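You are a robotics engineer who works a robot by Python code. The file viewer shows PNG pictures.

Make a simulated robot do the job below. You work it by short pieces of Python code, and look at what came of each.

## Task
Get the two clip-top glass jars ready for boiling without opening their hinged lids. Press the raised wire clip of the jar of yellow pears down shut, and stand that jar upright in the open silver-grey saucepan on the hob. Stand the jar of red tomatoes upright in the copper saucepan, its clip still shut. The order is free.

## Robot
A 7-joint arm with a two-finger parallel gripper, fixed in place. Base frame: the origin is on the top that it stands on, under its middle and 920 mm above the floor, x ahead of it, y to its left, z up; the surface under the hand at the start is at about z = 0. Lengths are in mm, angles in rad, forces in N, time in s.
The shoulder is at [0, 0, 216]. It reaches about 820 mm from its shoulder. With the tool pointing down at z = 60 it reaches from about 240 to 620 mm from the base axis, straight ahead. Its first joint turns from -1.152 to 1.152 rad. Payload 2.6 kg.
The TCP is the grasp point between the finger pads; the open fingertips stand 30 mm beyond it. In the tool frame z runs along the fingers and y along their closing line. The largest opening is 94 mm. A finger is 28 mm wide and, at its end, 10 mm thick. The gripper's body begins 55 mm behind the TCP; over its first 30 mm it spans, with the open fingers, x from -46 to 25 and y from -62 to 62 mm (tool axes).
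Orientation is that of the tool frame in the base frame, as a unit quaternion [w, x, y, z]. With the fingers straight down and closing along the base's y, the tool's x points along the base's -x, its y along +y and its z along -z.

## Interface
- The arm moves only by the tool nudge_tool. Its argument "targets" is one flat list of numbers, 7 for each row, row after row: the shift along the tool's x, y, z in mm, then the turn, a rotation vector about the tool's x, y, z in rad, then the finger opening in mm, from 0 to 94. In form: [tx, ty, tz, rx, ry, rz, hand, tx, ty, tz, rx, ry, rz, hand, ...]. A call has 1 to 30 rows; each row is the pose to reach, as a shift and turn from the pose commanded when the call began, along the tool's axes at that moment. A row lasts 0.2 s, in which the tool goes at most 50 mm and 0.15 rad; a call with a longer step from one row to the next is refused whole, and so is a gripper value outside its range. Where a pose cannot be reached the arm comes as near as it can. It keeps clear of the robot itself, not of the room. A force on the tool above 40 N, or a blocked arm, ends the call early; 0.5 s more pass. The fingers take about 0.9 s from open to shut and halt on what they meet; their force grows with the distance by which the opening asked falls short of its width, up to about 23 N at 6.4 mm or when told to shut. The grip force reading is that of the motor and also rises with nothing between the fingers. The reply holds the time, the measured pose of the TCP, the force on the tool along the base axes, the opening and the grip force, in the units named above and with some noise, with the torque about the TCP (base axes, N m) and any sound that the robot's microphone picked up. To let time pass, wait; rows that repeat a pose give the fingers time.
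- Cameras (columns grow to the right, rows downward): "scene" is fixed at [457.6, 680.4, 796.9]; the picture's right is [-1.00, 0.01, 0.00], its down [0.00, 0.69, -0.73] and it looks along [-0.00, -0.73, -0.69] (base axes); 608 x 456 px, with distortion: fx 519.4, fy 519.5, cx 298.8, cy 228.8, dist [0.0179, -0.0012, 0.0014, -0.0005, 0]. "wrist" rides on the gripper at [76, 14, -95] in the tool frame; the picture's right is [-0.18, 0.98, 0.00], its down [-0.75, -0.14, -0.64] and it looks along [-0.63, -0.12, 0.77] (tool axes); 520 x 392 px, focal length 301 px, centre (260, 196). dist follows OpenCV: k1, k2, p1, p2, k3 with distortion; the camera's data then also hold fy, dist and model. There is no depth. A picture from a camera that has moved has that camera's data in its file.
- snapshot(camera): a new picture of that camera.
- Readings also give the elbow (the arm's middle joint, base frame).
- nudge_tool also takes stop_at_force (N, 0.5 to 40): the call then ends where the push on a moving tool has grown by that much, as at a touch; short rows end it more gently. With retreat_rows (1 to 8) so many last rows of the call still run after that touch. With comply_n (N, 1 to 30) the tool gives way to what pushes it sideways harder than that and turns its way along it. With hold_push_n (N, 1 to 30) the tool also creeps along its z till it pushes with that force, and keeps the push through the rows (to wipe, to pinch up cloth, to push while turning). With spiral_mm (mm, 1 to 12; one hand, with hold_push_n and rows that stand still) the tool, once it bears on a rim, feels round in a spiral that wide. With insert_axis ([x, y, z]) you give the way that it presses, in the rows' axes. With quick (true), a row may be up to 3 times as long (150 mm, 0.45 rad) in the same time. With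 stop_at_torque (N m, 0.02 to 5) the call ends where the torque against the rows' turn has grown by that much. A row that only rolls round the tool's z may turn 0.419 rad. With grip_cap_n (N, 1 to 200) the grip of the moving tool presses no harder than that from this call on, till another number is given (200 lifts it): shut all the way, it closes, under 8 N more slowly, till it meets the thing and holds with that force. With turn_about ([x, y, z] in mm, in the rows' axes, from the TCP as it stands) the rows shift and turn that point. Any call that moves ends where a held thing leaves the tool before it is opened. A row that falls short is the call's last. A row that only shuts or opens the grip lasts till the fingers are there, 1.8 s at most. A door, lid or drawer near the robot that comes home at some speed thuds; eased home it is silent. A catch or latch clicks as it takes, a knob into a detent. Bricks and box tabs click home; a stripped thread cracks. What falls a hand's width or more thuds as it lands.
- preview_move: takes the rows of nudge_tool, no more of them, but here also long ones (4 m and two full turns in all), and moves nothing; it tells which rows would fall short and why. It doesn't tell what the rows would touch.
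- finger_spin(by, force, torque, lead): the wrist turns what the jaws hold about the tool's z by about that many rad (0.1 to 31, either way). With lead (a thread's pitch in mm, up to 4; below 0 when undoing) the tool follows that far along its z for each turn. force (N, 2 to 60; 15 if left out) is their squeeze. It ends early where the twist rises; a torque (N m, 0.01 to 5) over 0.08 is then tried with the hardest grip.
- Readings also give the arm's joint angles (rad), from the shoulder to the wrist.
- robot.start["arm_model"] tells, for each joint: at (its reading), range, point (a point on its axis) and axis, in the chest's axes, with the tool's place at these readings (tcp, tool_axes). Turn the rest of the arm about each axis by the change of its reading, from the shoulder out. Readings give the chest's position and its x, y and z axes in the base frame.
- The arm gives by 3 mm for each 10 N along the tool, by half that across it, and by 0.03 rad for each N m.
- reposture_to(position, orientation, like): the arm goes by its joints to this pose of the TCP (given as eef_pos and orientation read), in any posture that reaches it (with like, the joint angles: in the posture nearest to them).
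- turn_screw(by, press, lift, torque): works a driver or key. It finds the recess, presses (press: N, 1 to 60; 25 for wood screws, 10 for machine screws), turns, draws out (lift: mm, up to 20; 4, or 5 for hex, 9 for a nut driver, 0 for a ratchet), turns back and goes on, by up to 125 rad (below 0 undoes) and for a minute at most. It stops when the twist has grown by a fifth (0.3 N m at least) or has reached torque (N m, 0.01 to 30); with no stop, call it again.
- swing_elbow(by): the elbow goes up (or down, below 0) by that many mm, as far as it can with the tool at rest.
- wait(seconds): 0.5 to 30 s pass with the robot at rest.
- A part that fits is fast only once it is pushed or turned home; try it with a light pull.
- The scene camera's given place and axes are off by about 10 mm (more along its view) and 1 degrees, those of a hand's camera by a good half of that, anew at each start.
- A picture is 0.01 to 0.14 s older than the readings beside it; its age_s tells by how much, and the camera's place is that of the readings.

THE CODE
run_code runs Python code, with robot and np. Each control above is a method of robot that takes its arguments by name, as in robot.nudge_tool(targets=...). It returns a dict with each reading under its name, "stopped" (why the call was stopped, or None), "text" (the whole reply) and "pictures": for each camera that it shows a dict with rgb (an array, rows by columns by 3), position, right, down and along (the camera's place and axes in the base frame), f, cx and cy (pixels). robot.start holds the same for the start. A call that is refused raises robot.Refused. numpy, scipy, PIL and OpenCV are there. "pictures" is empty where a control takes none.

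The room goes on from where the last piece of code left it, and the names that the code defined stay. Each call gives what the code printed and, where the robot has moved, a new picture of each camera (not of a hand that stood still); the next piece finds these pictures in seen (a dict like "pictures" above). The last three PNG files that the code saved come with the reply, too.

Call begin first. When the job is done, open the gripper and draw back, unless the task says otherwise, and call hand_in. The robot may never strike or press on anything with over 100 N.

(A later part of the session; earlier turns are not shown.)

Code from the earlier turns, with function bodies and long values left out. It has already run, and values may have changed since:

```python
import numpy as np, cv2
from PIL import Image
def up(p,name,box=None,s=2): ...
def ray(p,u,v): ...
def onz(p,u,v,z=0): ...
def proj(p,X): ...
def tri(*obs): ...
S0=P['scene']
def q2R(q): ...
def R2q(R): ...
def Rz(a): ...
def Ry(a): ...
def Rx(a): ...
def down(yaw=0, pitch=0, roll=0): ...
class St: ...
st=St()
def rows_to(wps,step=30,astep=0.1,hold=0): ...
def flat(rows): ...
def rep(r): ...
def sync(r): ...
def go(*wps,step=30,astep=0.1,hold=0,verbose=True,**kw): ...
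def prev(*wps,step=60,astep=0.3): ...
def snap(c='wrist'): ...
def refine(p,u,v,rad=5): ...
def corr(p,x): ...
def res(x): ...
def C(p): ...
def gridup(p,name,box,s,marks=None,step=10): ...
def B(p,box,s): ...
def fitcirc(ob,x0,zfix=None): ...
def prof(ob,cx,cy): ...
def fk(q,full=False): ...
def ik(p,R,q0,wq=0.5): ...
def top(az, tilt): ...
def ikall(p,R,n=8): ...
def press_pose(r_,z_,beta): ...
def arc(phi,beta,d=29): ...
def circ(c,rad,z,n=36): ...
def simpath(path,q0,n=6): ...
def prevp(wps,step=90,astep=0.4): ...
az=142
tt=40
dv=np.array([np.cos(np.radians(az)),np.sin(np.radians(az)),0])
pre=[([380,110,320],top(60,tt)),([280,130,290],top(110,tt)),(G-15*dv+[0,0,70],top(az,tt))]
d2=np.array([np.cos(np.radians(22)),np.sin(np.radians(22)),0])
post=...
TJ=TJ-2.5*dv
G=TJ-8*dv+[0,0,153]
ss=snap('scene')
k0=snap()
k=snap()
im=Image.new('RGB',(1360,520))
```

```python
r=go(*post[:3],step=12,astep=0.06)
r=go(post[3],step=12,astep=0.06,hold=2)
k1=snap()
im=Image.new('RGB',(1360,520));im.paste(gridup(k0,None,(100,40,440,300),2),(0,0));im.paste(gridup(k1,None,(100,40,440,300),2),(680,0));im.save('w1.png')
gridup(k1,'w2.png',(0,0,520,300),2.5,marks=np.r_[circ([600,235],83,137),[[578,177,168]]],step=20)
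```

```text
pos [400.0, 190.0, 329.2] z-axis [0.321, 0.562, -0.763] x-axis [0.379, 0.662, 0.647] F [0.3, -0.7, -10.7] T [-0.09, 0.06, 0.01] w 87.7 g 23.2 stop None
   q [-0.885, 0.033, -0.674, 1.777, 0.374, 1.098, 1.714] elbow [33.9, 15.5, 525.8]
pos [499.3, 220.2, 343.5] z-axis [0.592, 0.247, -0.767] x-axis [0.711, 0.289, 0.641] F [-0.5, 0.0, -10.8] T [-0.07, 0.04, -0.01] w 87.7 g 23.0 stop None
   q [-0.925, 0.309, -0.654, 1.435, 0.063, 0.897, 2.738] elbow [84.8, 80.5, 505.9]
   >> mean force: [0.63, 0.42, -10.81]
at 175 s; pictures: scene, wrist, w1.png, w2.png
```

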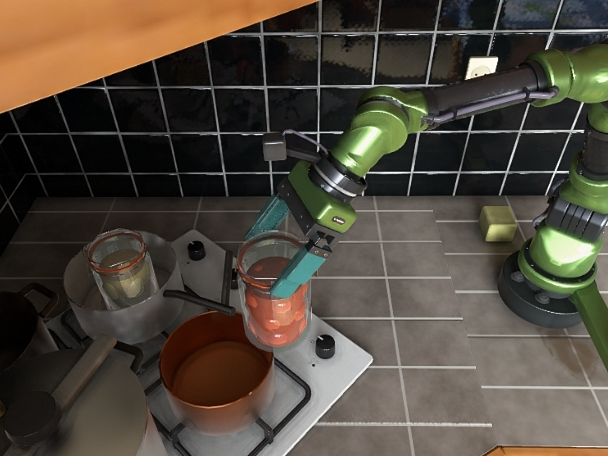

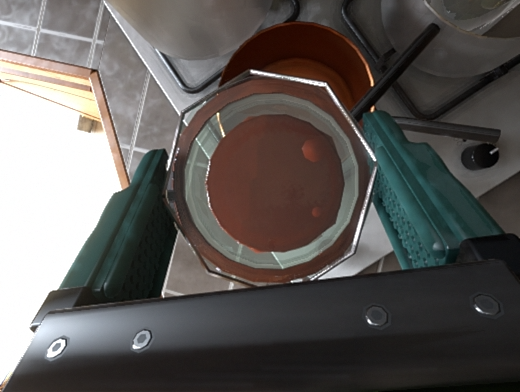

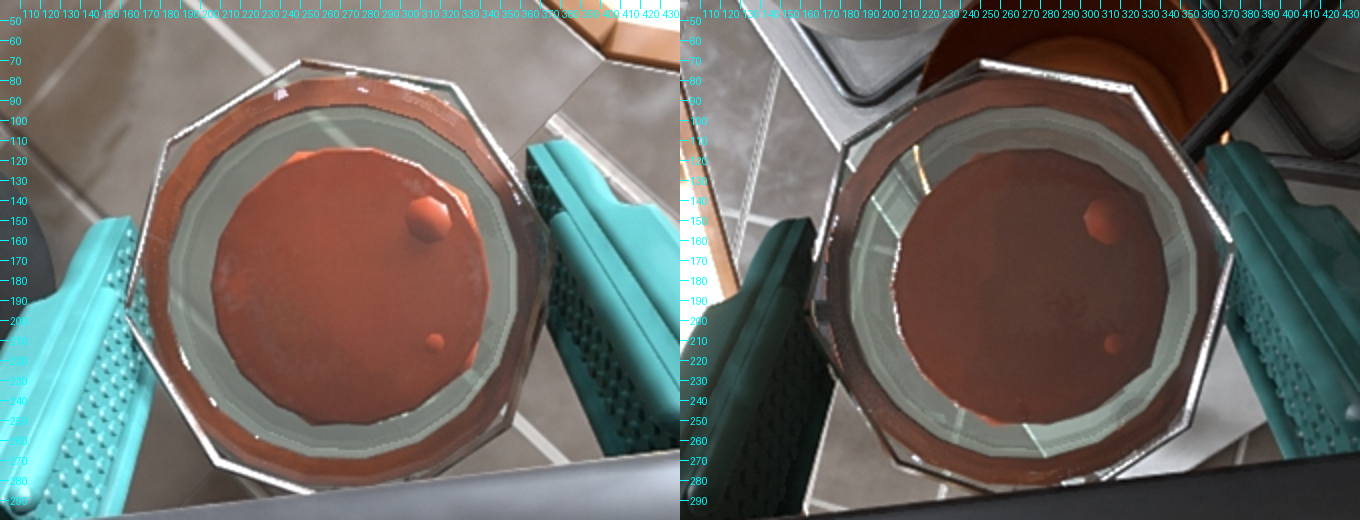

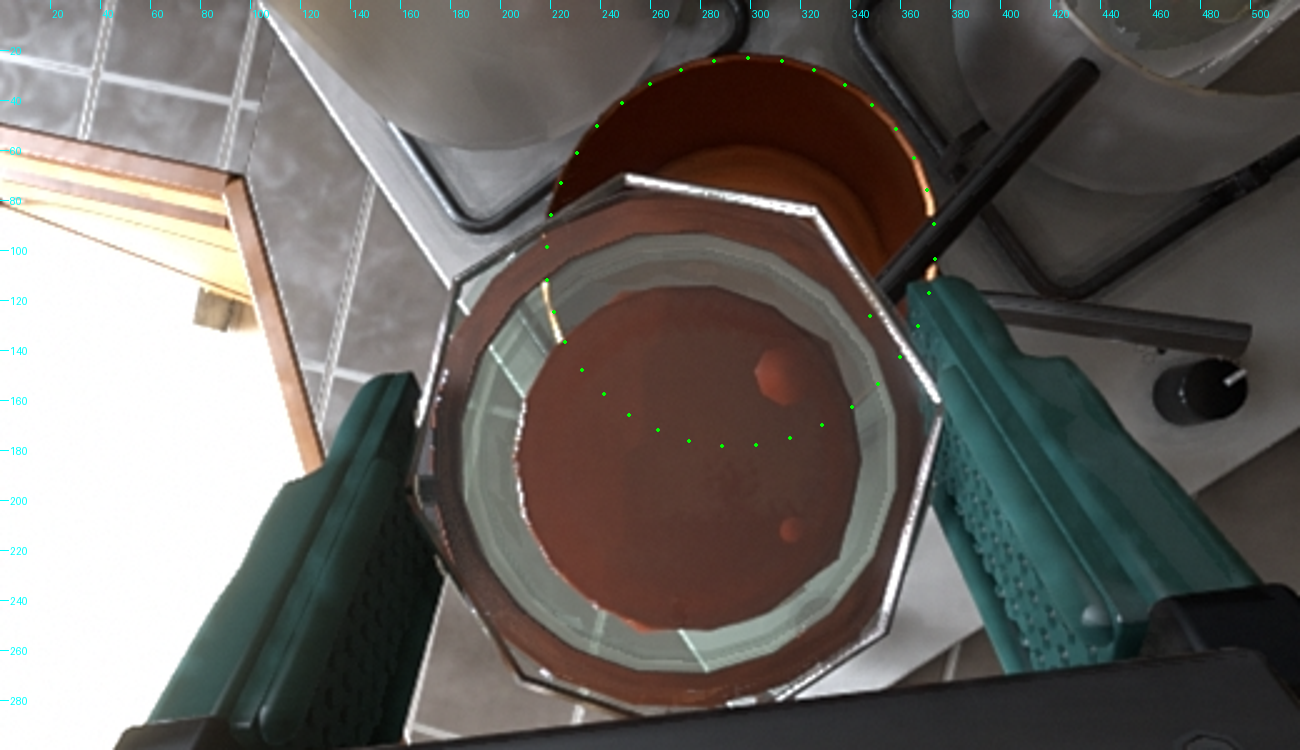

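```python
CP=np.array([606,246.5,0])
r=go((CP-8*d2+[0,0,342],),step=10,hold=2)
ss=snap('scene');gridup(ss,'w1.png',(90,200,330,450),3.5)
r=go((CP-8*d2+[0,0,280],),step=4,stop_at_force=4,hold=1)
ss=snap('scene');gridup(ss,'w2.png',(90,200,330,450),3.5)
```

```text
pos [599.1, 243.9, 340.9] z-axis [0.594, 0.249, -0.765] x-axis [0.708, 0.289, 0.644] F [0.1, 0.3, -10.1] T [-0.04, 0.08, 0.02] w 87.7 g 23.1 stop None
   q [-0.644, 0.703, -0.578, 0.848, 0.183, 1.154, 2.623] elbow [182.5, 117.5, 436.9]
   >> mean force: [0.2, 0.4, -10.58]
pos [598.8, 243.9, 278.5] z-axis [0.594, 0.249, -0.765] x-axis [0.708, 0.289, 0.644] F [0.9, -0.5, -11.2] T [-0.02, 0.1, -0.01] w 87.7 g 22.8 stop None
   q [-0.677, 0.688, -0.543, 1.077, 0.274, 0.908, 2.632] elbow [177.4, 123.8, 443.0]
at 182 s; pictures: scene, wrist, w1.png, w2.png
```

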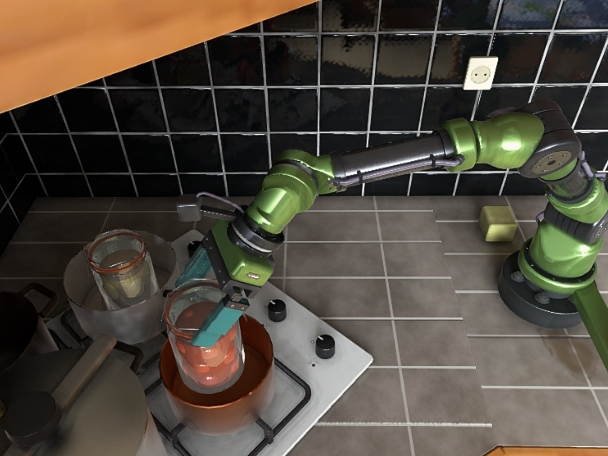

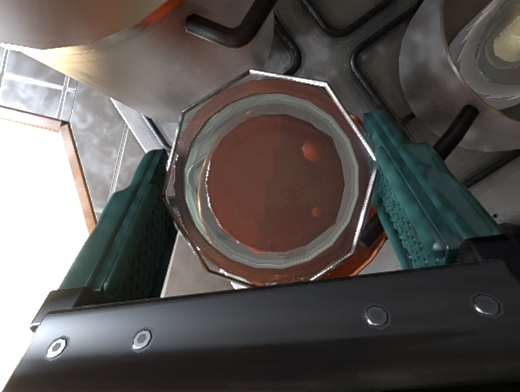

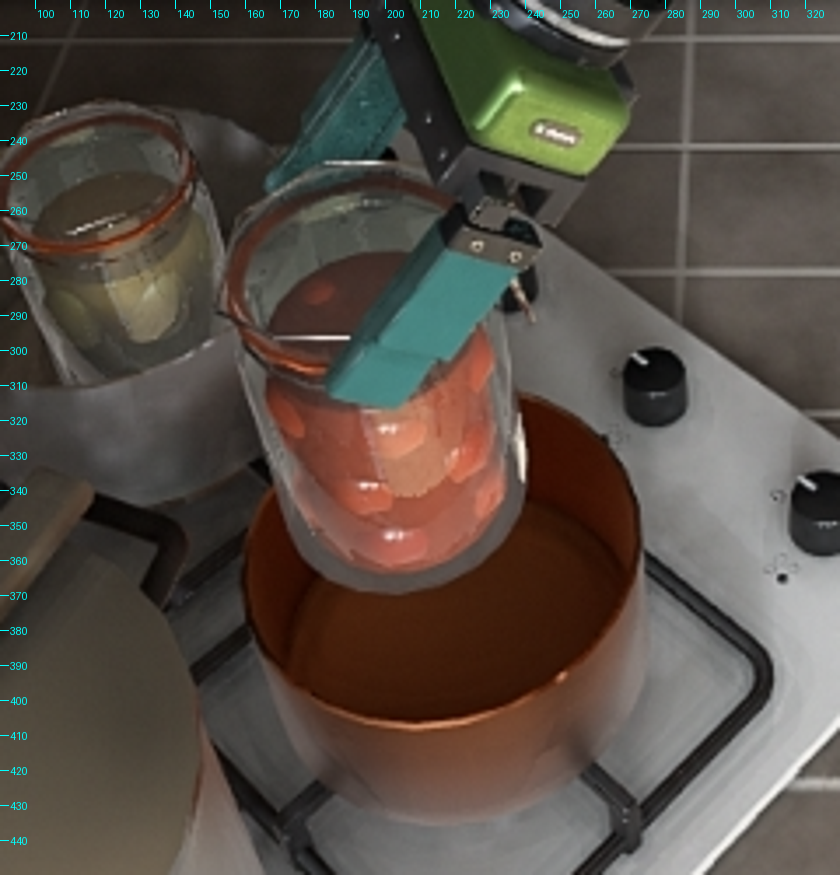

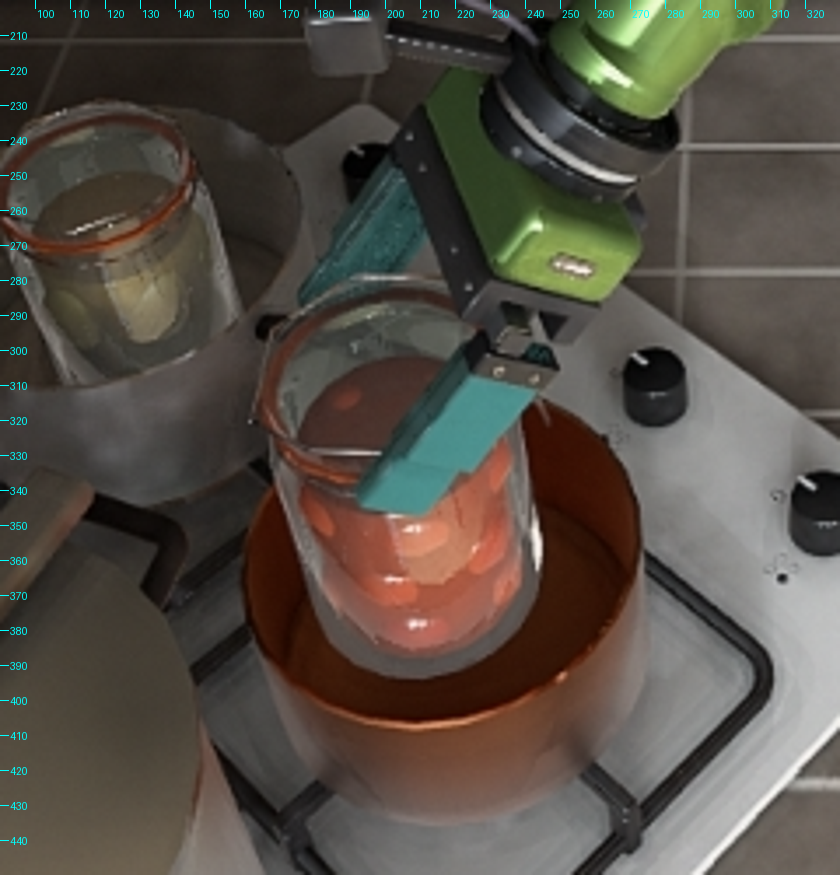

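```python
r=go((CP-8*d2+[0,0,220],),step=4,stop_at_force=4,hold=1)
if not r['stopped']:
    r=go((CP-8*d2+[0,0,196],),step=1.1,stop_at_force=7)
r=robot.wait(seconds=0.5);rep(r)
ss=snap('scene');gridup(ss,'w2.png',(90,200,330,450),3.5)
```

```text
pos [597.8, 243.6, 219.6] z-axis [0.591, 0.249, -0.767] x-axis [0.711, 0.29, 0.641] F [-0.2, -0.6, -10.4] T [-0.02, 0.07, 0.0] w 87.7 g 23.2 stop None
   q [-0.674, 0.712, -0.492, 1.223, 0.374, 0.707, 2.62] elbow [178.8, 127.4, 434.3]
pos [597.0, 244.5, 205.1] z-axis [0.592, 0.243, -0.768] x-axis [0.71, 0.292, 0.64] F [-0.2, -0.5, -7.5] T [-0.12, 0.01, -0.02] w 87.7 g 23.5 stop stopped in row 18: the force on the tool changed by as much as was asked; the commanded pose now lies on the row's line, as far along as the tool got
   q [-0.672, 0.726, -0.482, 1.246, 0.396, 0.665, 2.616] elbow [182.5, 128.3, 431.0]
pos [597.2, 244.6, 205.1] z-axis [0.592, 0.245, -0.768] x-axis [0.71, 0.291, 0.641] F [-0.6, -1.1, -9.5] T [-0.11, 0.01, -0.04] w 87.7 g 22.3 stop None
   q [-0.67, 0.726, -0.482, 1.244, 0.398, 0.665, 2.616] elbow [183.7, 125.5, 430.5]
   >> mean force: [-0.16, -0.29, -9.1]
at 190 s; pictures: scene, wrist, w2.png
```

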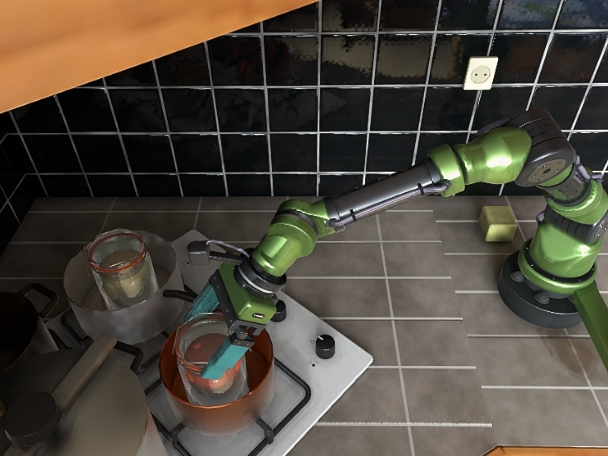

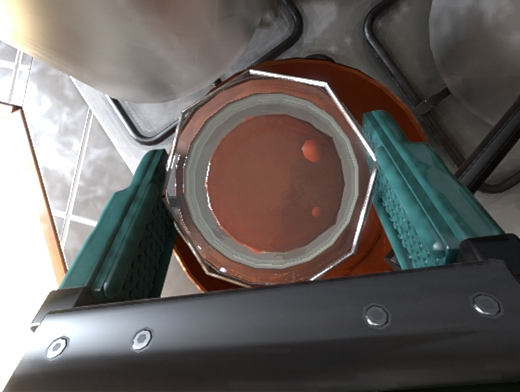

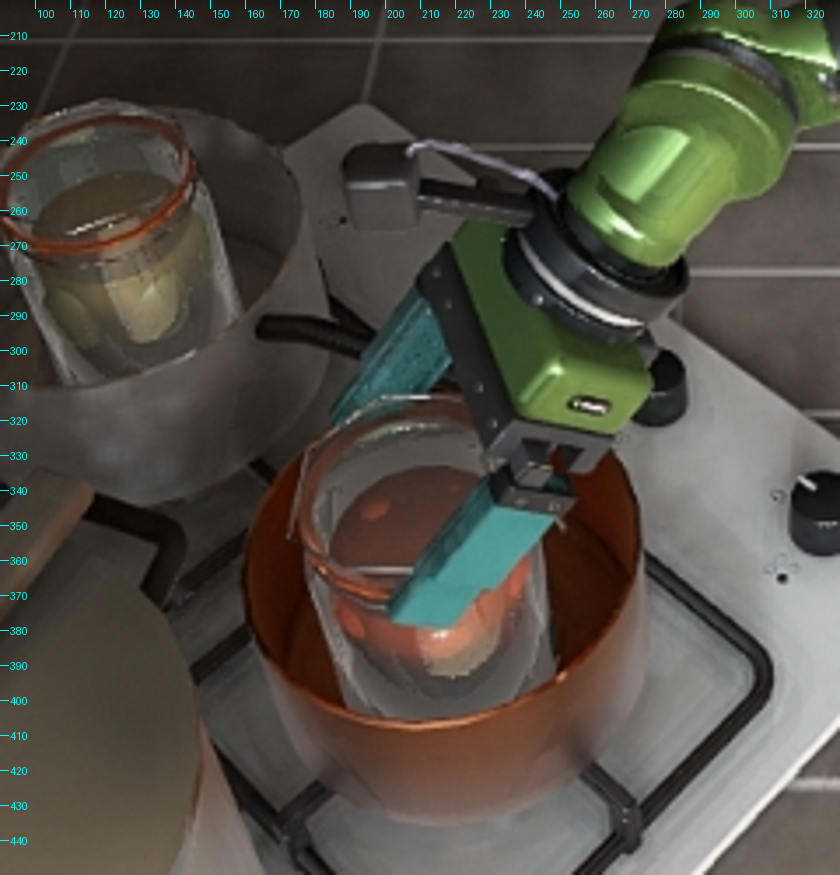

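```python
r=go((st.p+[0,0,-2],),step=1,hold=3)
r=go((None,None,94),hold=3)
r=go((st.p+[-3,-1,55],),step=4,hold=1,stop_at_force=4)
k=snap();gridup(k,'w1.png',(100,60,440,320),3)
```

```text
pos [597.1, 244.3, 205.1] z-axis [0.592, 0.245, -0.768] x-axis [0.71, 0.291, 0.641] F [0.5, 1.3, -4.5] T [-0.1, 0.05, 0.07] w 87.7 g 22.9 stop None
   q [-0.67, 0.724, -0.48, 1.248, 0.4, 0.661, 2.613] elbow [181.5, 127.8, 433.3]
   >> mean force: [0.88, 0.17, -5.33]
pos [596.5, 244.1, 204.9] z-axis [0.594, 0.243, -0.767] x-axis [0.71, 0.29, 0.642] F [-0.9, 0.0, -0.7] T [-0.03, 0.0, -0.01] w 94.1 g 0.1 stop None
   q [-0.672, 0.724, -0.482, 1.25, 0.398, 0.663, 2.615] elbow [183.1, 128.1, 431.6]
   >> mean force: [-0.16, -0.02, -2.15]
pos [594.6, 242.9, 258.0] z-axis [0.594, 0.243, -0.767] x-axis [0.71, 0.29, 0.642] F [1.2, -0.8, -0.2] T [0.02, -0.02, -0.03] w 94.1 g 0.1 stop None
   q [-0.691, 0.684, -0.538, 1.154, 0.312, 0.827, 2.628] elbow [173.3, 126.3, 439.4]
at 197 s; pictures: scene, wrist, w1.png
```

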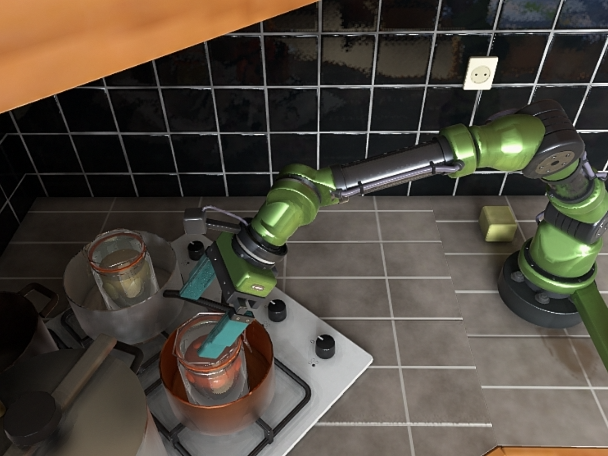

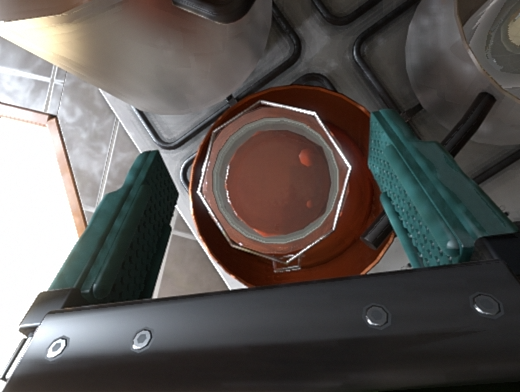

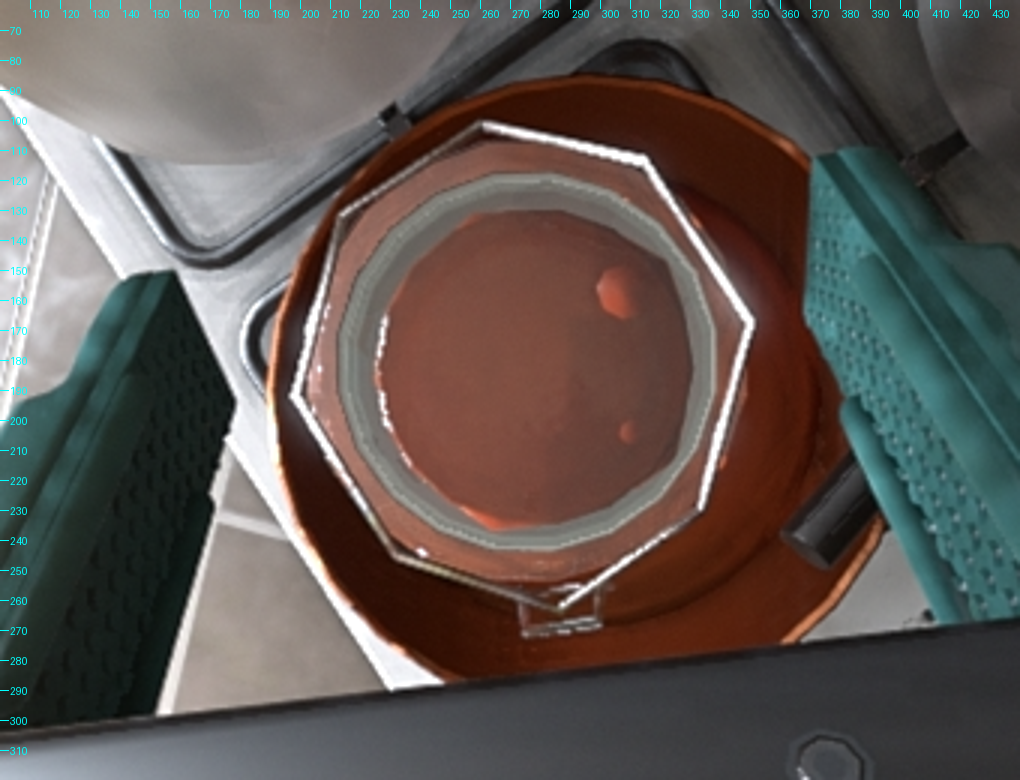

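```python
r=go(([560,225,320],),([450,120,340],top(15,50)),([400,40,350],top(10,50)),step=25,astep=0.06,hold=1)
r=robot.wait(seconds=2);rep(r)
ss=snap('scene');k=snap()
gridup(ss,'w1.png',(40,200,350,450),4)
dd=np.abs(ss['rgb'].astype(int)-S0['rgb']).max(2).clip(0,60)*4
Image.fromarray(dd.astype(np.uint8)).resize((1216,912)).save('w2.png')
```

```text
pos [400.5, 39.6, 347.3] z-axis [0.753, 0.134, -0.644] x-axis [0.636, 0.103, 0.765] F [0.2, 0.9, -0.3] T [-0.04, 0.0, -0.01] w 94.1 g 0.1 stop None
   q [-0.154, -0.278, -0.08, 2.086, 0.002, 0.541, 2.806] elbow [-58.4, -12.5, 522.3]
pos [400.7, 39.8, 347.5] z-axis [0.753, 0.134, -0.644] x-axis [0.636, 0.103, 0.765] F [0.2, 0.4, -0.4] T [0.01, 0.01, 0.02] w 94.1 g 0.0 stop None
   q [-0.152, -0.278, -0.08, 2.086, 0.0, 0.543, 2.808] elbow [-58.4, -12.5, 522.3]
   >> mean force: [-0.05, 0.03, 0.15]
at 203 s; pictures: scene, wrist, w1.png, w2.png
```

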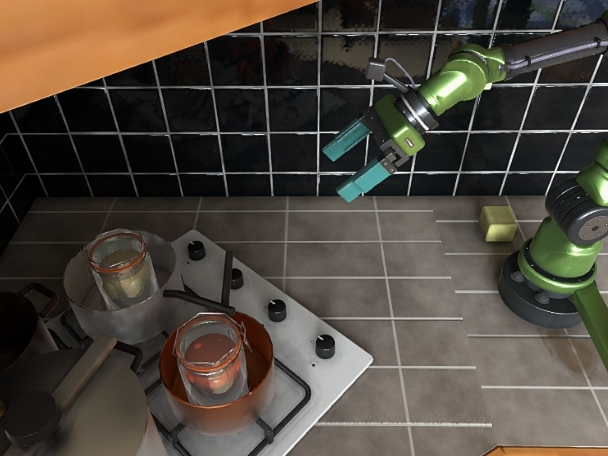

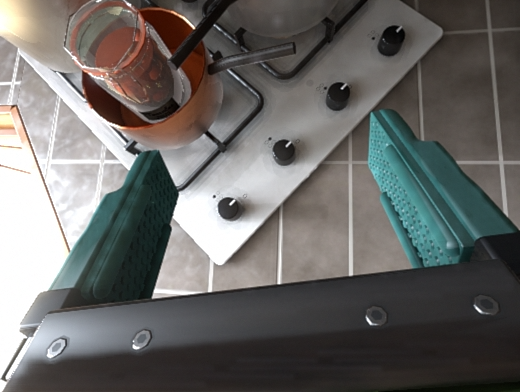

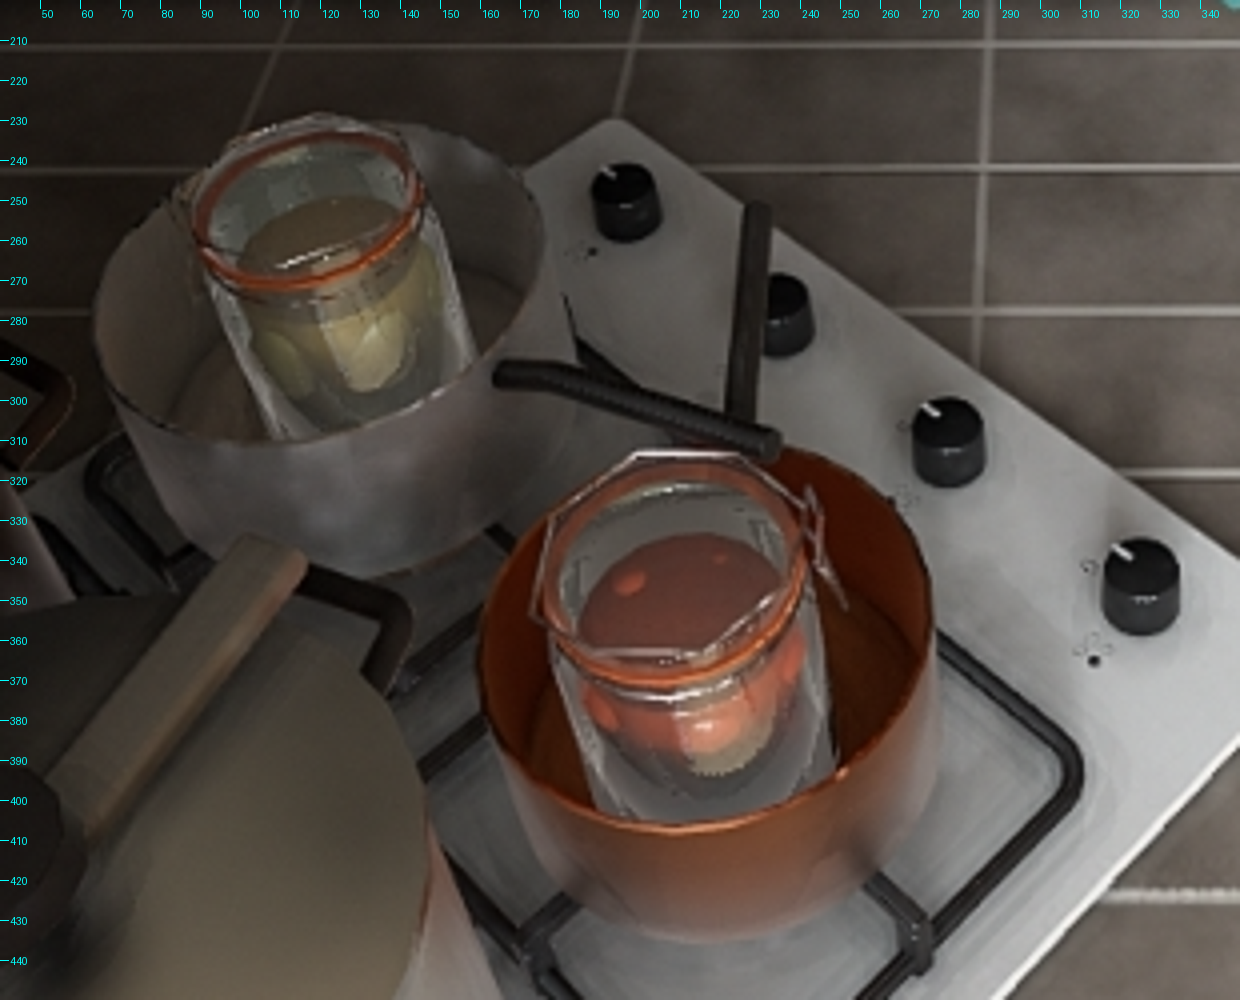

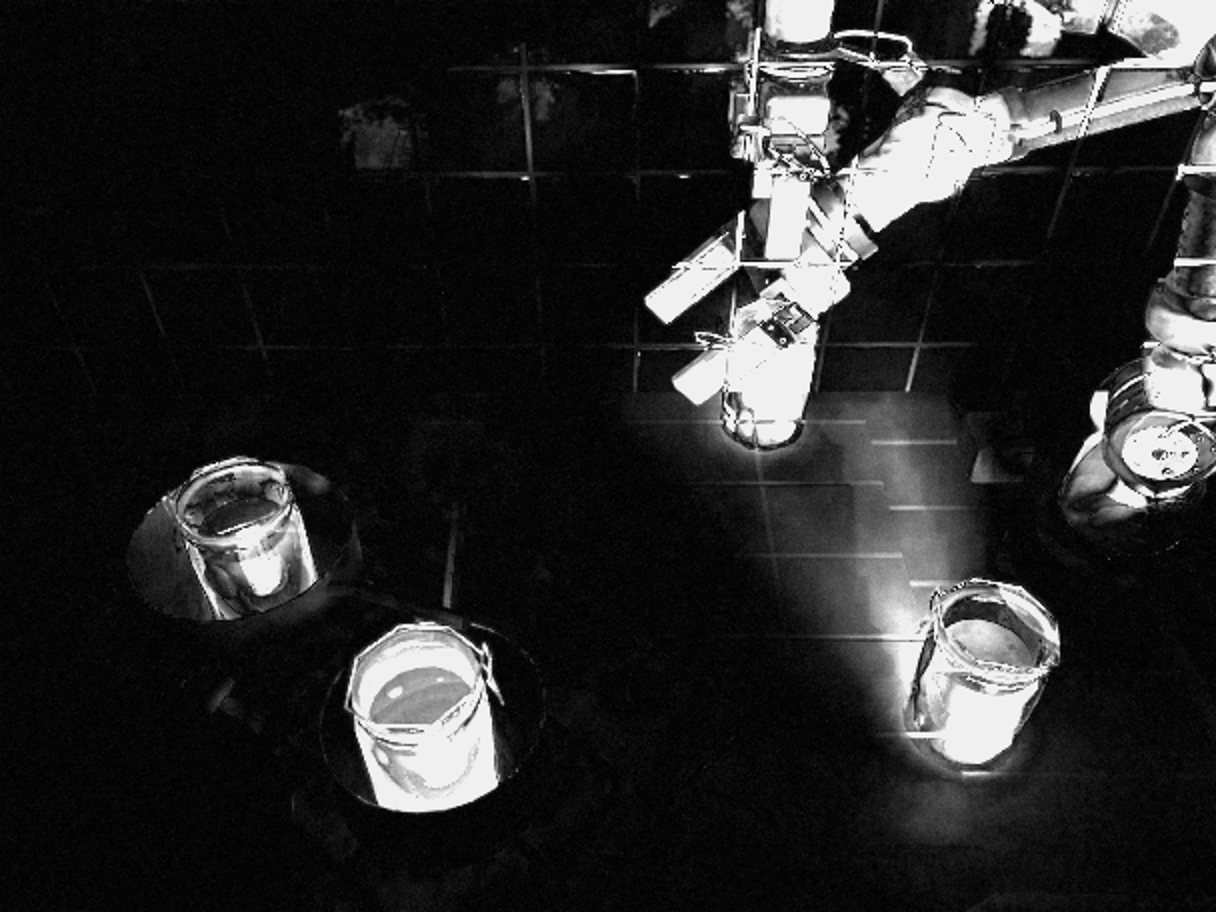

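Request:
hand_in()

```text
Handed in.
```

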